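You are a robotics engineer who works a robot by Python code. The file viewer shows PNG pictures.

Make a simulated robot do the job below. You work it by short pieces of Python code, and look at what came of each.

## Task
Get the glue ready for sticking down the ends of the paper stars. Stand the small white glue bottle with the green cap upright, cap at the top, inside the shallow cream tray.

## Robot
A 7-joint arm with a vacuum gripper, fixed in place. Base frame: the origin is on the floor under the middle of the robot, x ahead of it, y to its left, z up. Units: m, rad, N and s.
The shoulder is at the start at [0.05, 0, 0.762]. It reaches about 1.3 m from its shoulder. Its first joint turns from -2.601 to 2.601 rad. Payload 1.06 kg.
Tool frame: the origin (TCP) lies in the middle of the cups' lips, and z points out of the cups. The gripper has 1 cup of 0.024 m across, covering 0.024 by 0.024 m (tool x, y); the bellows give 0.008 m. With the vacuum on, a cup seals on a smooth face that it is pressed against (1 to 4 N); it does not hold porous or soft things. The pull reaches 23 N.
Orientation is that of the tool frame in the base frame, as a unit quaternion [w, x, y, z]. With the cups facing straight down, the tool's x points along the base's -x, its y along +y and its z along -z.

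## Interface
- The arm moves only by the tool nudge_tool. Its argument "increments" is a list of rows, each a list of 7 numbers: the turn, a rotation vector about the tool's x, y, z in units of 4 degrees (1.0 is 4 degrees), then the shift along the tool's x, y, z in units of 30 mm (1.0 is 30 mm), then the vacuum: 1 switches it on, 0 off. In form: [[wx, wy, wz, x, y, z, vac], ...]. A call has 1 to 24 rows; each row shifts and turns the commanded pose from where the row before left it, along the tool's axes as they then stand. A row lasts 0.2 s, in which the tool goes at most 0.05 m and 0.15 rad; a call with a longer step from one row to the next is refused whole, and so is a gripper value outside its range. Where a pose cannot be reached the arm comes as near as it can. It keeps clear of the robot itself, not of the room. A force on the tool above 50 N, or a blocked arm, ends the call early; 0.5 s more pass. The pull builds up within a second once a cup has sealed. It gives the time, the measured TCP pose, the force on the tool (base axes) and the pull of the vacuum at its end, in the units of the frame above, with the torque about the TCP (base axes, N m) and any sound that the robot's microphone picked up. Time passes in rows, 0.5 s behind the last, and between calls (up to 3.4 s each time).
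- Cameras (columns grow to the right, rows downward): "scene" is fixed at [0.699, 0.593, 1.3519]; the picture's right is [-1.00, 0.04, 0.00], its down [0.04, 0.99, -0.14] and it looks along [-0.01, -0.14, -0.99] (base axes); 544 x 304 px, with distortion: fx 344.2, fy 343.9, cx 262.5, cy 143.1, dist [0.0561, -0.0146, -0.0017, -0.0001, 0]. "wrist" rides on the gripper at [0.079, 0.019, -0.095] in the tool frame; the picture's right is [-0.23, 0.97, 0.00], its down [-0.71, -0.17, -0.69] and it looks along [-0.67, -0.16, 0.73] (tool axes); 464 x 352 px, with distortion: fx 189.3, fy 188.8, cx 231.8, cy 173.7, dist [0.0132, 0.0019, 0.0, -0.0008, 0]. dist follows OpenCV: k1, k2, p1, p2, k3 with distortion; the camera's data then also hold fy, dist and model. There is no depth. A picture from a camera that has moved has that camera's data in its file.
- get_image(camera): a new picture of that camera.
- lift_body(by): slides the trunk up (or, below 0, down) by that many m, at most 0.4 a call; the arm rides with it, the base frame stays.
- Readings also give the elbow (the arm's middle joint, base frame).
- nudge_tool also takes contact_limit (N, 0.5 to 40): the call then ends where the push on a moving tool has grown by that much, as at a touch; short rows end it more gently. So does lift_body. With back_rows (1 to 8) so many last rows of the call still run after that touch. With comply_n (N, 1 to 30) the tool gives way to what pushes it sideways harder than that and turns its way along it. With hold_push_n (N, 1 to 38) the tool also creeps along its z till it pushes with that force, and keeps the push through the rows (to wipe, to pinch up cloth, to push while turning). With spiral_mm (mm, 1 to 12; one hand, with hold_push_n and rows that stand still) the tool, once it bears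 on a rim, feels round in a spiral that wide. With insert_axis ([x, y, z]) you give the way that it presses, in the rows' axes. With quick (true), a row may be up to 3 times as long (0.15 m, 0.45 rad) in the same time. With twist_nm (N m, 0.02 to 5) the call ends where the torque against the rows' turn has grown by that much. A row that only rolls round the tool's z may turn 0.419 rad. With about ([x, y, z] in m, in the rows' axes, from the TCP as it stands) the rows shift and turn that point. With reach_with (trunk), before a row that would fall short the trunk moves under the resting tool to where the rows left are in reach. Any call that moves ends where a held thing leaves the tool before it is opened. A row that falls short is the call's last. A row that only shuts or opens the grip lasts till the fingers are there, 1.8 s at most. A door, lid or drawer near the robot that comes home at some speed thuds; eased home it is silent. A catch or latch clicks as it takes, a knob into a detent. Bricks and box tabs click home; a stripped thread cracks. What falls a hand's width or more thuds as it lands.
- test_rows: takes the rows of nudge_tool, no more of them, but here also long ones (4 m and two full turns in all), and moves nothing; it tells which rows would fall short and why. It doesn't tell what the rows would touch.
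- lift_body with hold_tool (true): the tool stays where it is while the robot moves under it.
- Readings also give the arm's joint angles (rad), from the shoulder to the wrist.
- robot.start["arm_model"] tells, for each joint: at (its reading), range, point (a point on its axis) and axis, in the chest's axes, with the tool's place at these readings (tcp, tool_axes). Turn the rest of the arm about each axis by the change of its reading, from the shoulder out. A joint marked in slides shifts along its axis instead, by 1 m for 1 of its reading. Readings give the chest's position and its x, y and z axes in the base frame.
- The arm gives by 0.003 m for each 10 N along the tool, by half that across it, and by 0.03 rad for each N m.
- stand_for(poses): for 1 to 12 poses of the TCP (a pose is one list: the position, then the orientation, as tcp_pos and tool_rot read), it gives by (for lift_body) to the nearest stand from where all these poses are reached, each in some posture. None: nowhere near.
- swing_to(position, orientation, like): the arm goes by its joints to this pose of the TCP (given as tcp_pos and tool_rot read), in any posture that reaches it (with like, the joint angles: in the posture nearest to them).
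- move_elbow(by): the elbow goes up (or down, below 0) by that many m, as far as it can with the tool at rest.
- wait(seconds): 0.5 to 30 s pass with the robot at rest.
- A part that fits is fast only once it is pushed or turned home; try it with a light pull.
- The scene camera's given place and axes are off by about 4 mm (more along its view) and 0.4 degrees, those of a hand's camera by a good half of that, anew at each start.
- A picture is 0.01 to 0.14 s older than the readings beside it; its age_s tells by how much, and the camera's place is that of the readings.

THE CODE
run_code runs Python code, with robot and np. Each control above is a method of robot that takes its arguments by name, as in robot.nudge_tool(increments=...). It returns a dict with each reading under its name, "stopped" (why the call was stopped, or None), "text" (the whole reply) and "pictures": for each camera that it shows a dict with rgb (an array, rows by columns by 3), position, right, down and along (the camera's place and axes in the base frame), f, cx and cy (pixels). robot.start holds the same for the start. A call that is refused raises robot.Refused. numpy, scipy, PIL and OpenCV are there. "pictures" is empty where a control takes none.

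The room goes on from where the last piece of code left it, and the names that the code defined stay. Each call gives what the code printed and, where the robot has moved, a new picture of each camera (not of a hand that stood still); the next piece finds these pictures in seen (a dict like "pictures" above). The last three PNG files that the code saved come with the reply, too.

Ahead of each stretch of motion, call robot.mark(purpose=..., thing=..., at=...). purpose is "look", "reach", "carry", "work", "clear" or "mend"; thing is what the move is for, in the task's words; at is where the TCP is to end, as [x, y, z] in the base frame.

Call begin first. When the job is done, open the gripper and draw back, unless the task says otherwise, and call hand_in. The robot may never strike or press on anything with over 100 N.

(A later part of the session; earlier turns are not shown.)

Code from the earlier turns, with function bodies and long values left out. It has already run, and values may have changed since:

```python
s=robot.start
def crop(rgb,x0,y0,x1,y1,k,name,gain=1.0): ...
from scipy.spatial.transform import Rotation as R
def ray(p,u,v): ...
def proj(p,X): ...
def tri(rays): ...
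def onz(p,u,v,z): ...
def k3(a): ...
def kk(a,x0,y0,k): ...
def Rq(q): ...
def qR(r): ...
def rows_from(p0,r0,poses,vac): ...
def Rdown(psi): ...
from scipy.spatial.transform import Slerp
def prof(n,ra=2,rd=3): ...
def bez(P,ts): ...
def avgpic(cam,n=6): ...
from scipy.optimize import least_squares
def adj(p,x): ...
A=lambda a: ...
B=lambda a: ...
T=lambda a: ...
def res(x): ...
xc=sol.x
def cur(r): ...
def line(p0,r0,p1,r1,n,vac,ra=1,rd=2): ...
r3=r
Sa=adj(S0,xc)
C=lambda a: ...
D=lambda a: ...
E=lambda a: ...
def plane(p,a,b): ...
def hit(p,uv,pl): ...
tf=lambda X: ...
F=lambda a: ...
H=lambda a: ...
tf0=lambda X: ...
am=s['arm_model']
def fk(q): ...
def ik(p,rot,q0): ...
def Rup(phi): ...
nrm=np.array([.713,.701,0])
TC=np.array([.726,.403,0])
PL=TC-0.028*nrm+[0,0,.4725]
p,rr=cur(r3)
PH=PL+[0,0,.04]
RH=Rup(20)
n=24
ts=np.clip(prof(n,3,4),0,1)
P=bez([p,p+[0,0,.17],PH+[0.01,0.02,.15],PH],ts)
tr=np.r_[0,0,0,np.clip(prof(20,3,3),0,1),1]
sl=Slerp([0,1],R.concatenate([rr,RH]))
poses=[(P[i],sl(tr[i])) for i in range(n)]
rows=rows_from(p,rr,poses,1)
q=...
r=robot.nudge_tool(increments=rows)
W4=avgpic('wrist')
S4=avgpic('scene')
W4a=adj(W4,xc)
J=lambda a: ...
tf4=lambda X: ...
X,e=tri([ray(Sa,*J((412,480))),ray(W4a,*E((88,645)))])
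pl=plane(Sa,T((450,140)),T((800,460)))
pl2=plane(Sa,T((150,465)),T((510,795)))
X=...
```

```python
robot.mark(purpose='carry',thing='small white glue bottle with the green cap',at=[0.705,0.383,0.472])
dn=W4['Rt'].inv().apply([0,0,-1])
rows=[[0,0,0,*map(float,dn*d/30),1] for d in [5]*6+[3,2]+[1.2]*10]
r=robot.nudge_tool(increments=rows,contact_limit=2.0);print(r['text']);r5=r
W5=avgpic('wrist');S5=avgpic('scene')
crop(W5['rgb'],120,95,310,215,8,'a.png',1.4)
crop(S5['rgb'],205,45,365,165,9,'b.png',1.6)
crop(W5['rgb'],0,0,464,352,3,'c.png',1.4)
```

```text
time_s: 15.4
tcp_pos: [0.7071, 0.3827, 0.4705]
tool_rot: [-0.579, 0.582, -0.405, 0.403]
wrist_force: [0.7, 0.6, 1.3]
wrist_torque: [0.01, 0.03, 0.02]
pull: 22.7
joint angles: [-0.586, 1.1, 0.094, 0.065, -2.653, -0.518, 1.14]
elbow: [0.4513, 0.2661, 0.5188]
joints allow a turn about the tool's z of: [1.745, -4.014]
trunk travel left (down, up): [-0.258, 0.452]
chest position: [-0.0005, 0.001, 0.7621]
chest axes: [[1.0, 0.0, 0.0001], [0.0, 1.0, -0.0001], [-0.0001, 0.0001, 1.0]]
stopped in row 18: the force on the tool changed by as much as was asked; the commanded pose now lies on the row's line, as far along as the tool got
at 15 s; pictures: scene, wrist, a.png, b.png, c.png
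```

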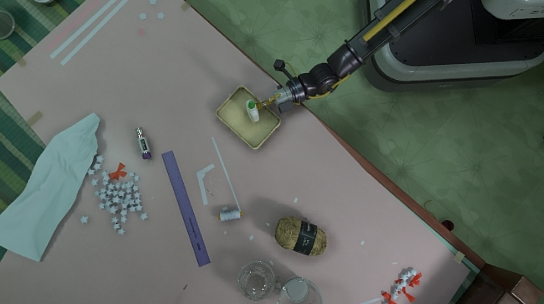

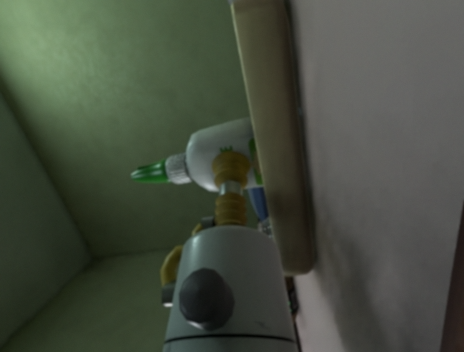

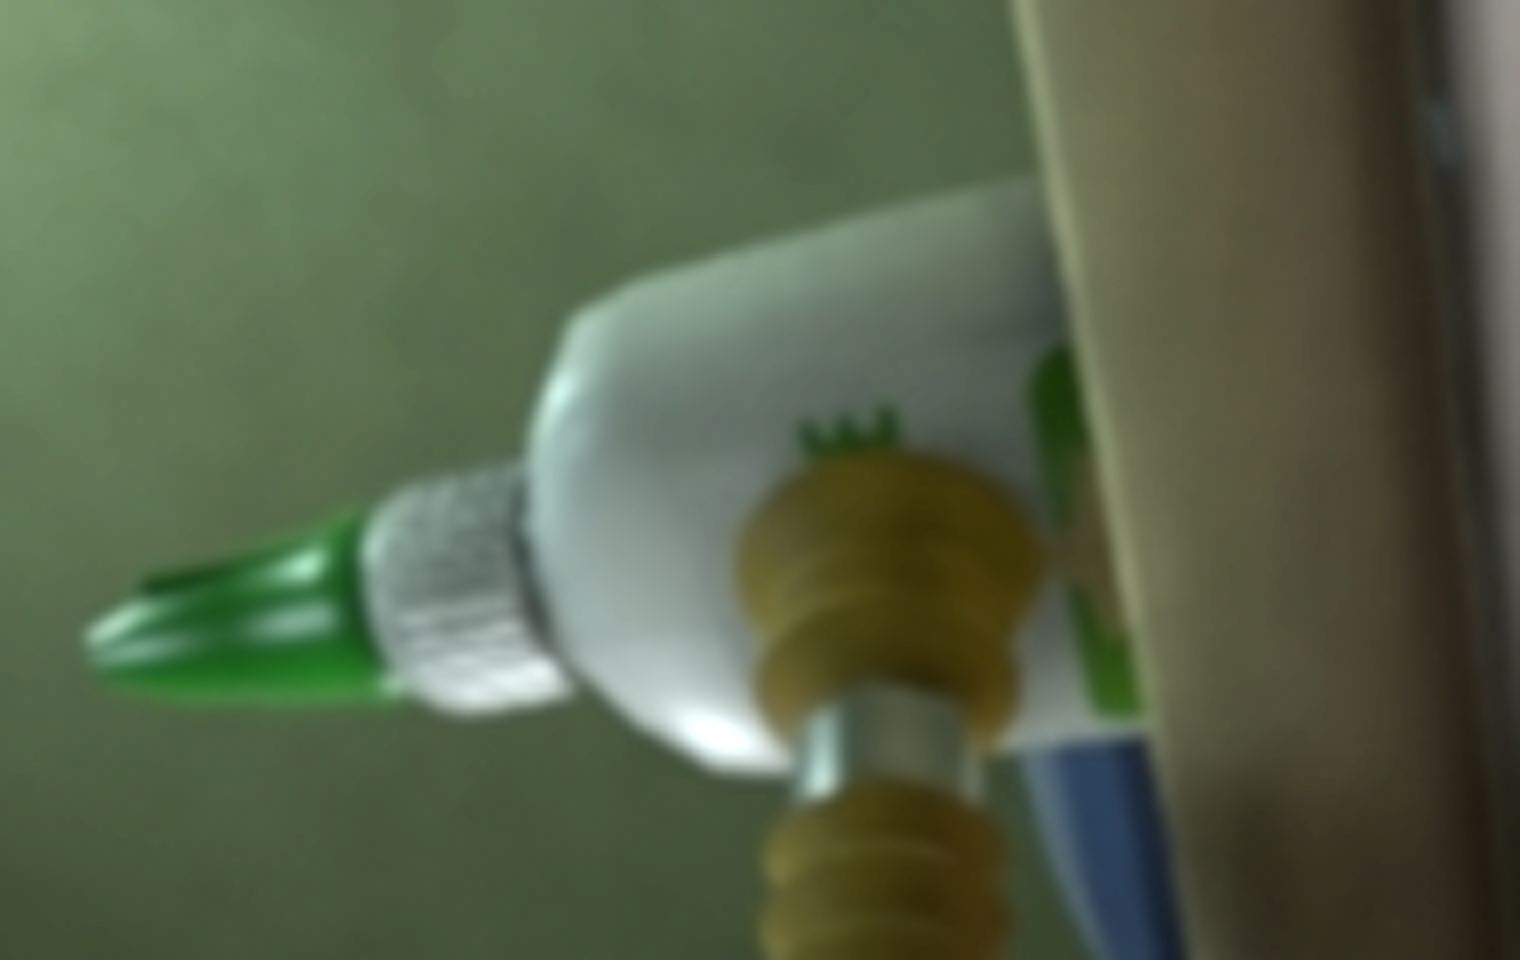

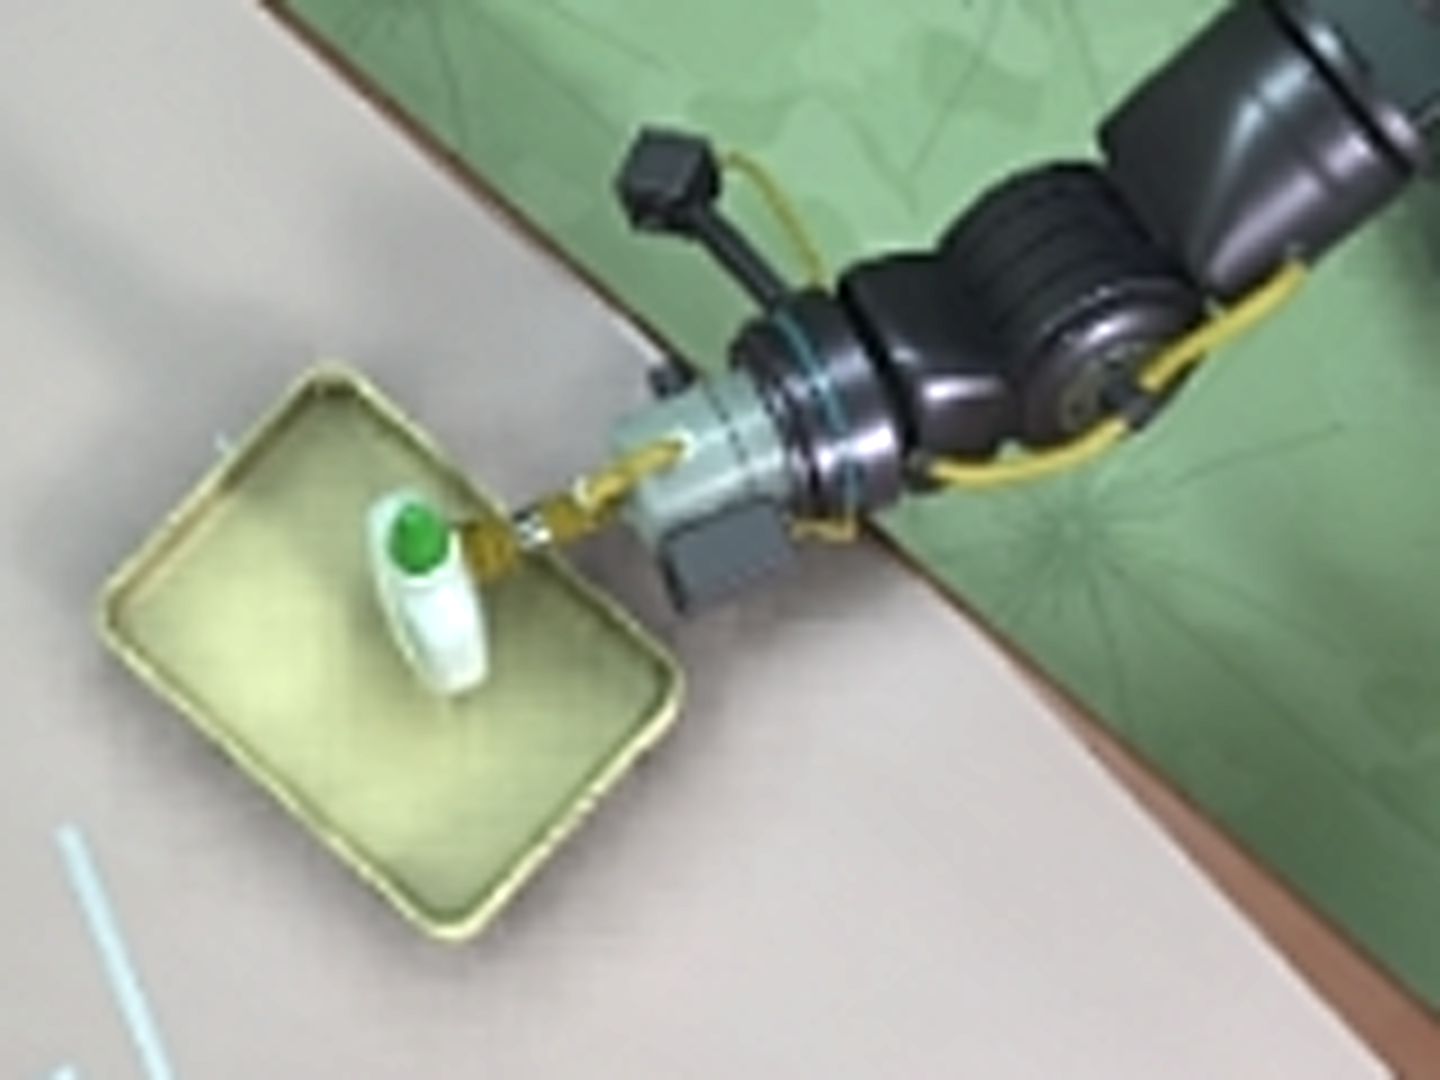

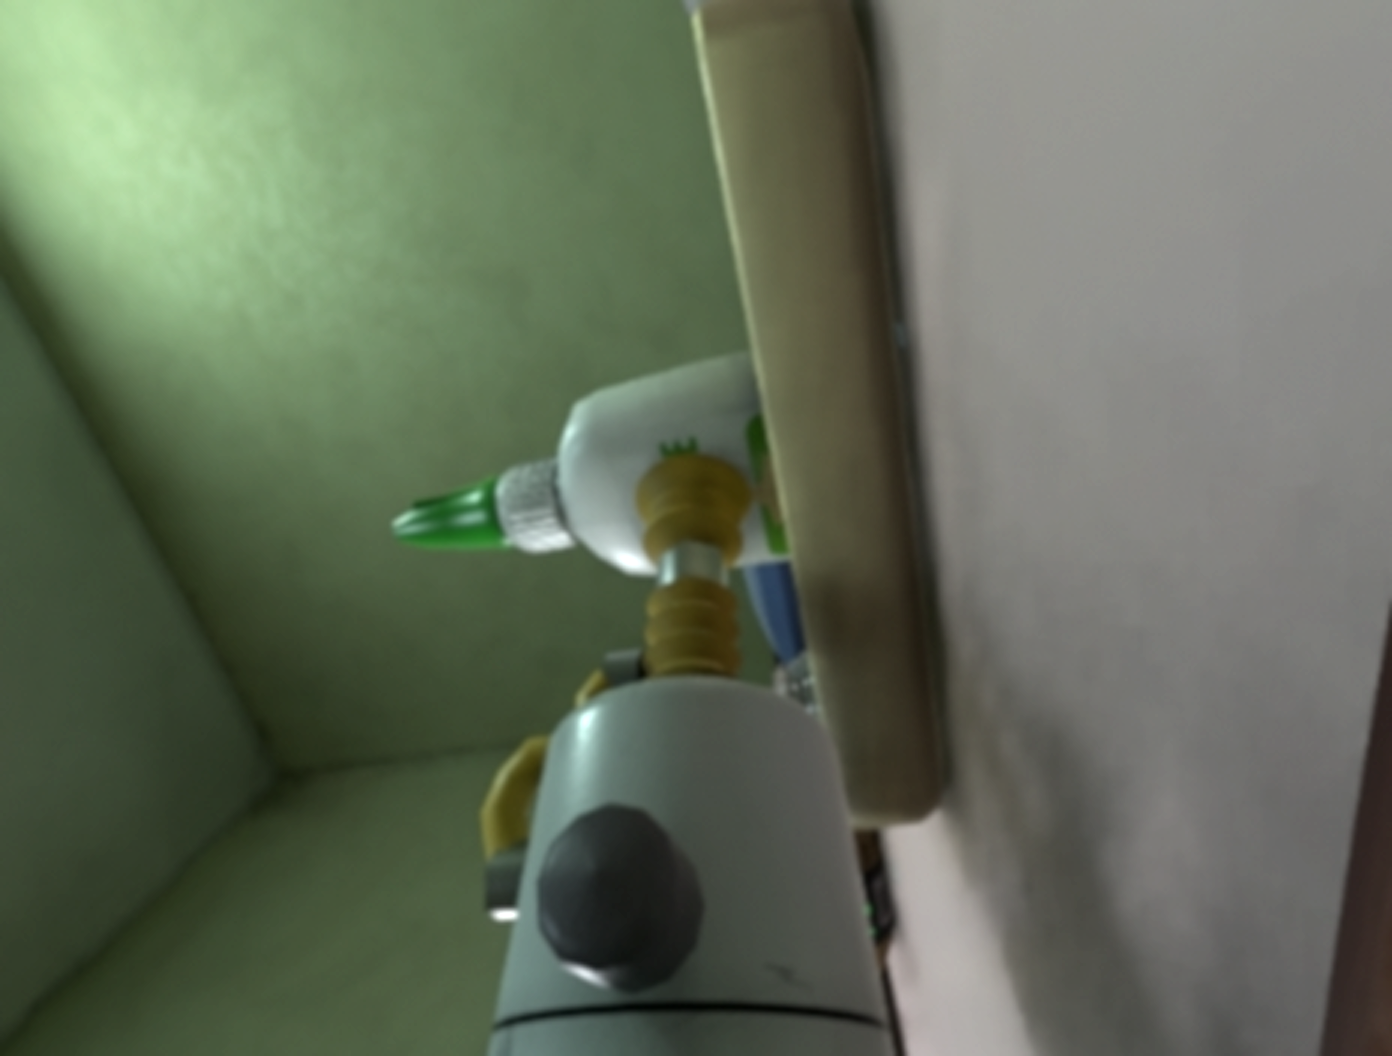

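```python
p,rr=cur(r5);back=-rr.apply([0,0,1]);back[2]=0
PE=p+back*0.085+[0,0,.08]
robot.mark(purpose='clear',thing='small white glue bottle with the green cap',at=PE.round(4).tolist())
r=robot.nudge_tool(increments=[[0,0,0,0,0,0,0]]*2);print(r['text'])
if r['pull']<1:
    ts=np.array([.025,.08,.18,.33,.52,.71,.86,.955,1])
    P=bez([p,p+back*.055+[0,0,.004],PE],ts)
    r=robot.nudge_tool(increments=rows_from(p,rr,[(x,rr) for x in P],0));print(r['text'])
W6=avgpic('wrist');S6=avgpic('scene')
crop(S6['rgb'],0,0,544,304,3,'a.png',1.4)
crop(S6['rgb'],205,45,365,165,9,'b.png',1.6)
crop(W6['rgb'],0,0,464,352,3,'c.png',1.4)
```

```text
time_s: 16.3
tcp_pos: [0.7071, 0.3827, 0.4704]
tool_rot: [-0.579, 0.582, -0.405, 0.403]
wrist_force: [-0.6, 0.4, -0.9]
mean force: [0.1, -0.11, 0.34]
wrist_torque: [-0.02, -0.03, -0.01]
pull: 0.0
joint angles: [-0.586, 1.1, 0.094, 0.065, -2.653, -0.518, 1.14]
elbow: [0.4532, 0.2659, 0.5178]
joints allow a turn about the tool's z of: [1.745, -4.014]
trunk travel left (down, up): [-0.258, 0.452]
chest position: [-0.0005, 0.0011, 0.7621]
chest axes: [[1.0, 0.0, 0.0], [0.0, 1.0, -0.0001], [0.0, 0.0001, 1.0]]
time_s: 18.6
tcp_pos: [0.6264, 0.3522, 0.5504]
tool_rot: [-0.579, 0.582, -0.405, 0.403]
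wrist_force: [-0.1, -0.7, 0.6]
wrist_torque: [-0.01, 0.01, 0.03]
pull: 0.1
joint angles: [-0.627, 1.162, 0.04, 0.012, -2.519, -0.483, 1.007]
elbow: [0.3716, 0.2313, 0.5904]
joints allow a turn about the tool's z of: [1.92, -4.014]
trunk travel left (down, up): [-0.258, 0.452]
chest position: [-0.0005, 0.0011, 0.7621]
chest axes: [[1.0, 0.0, 0.0], [0.0, 1.0, -0.0001], [0.0, 0.0001, 1.0]]
at 19 s; pictures: scene, wrist, a.png, b.png, c.png
```

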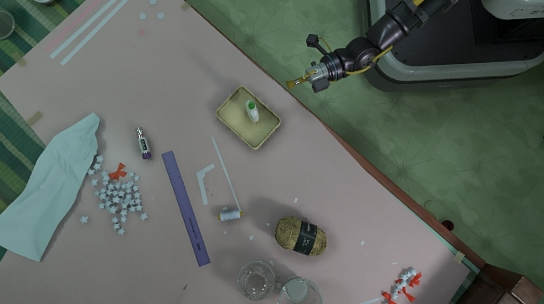

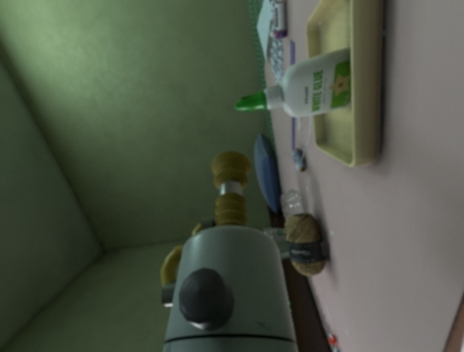

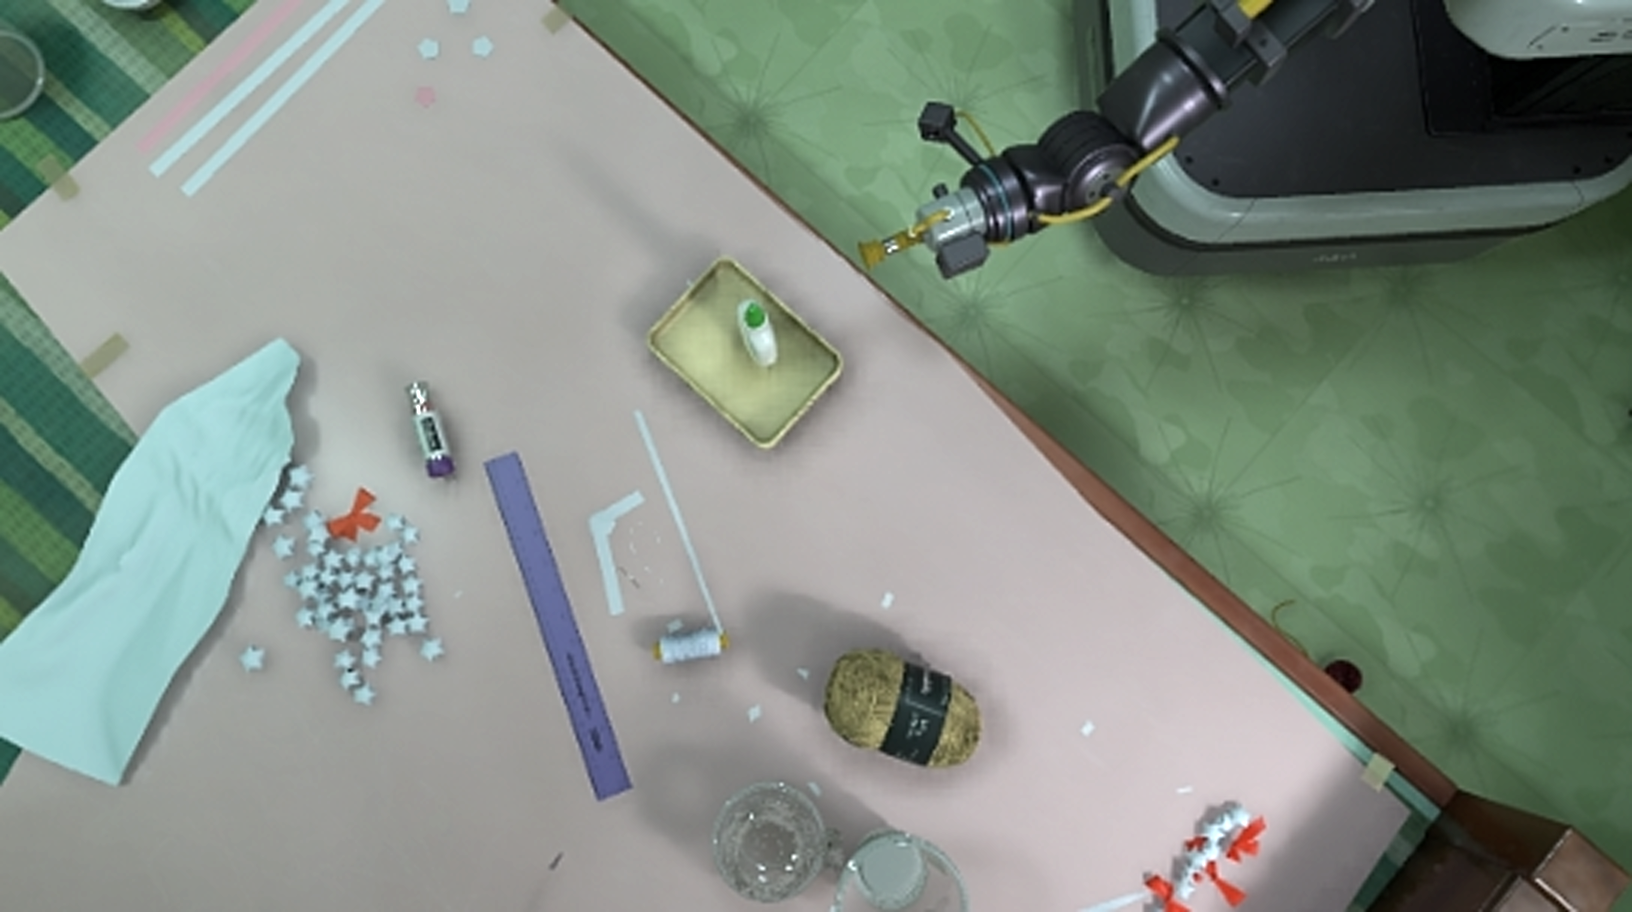

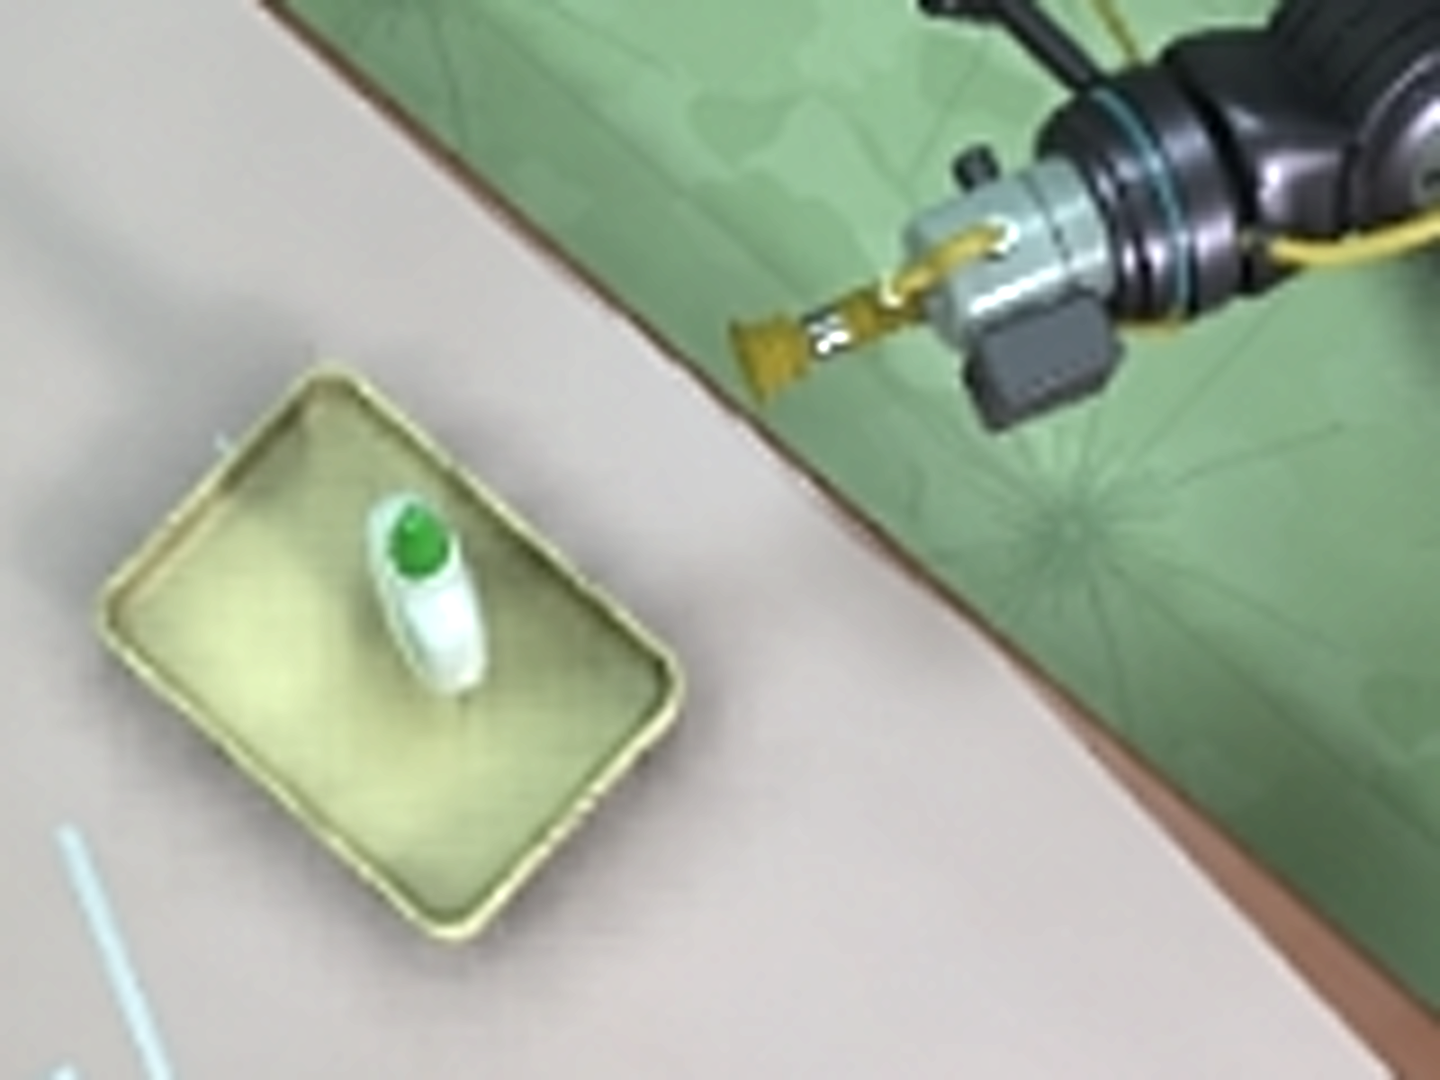

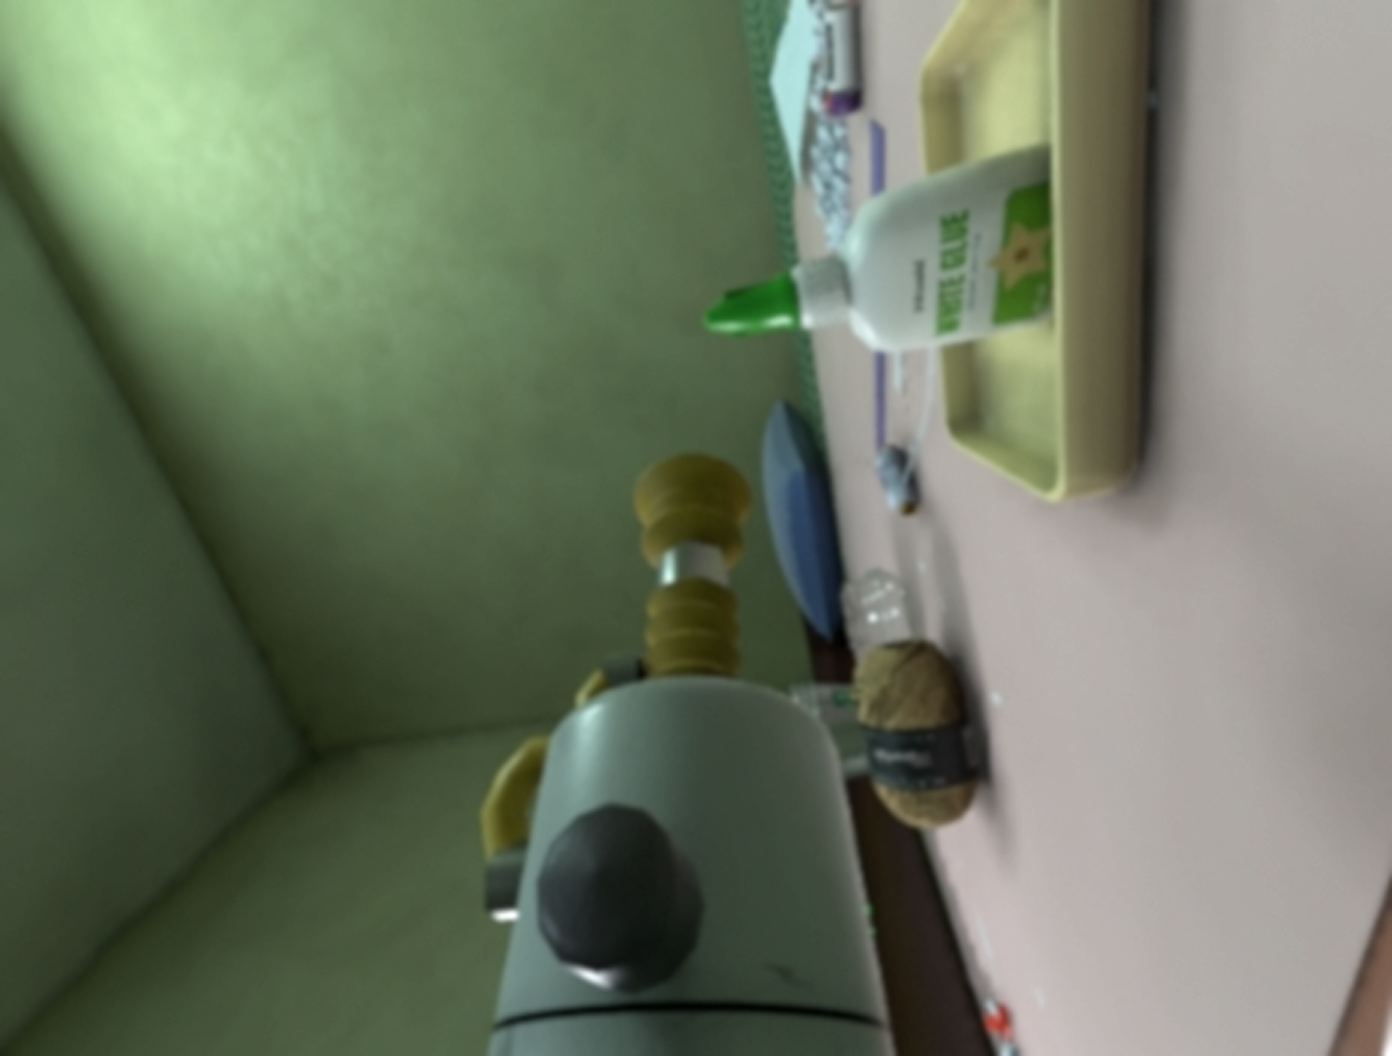

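Request:
hand_in()

```text
Handed in.
```

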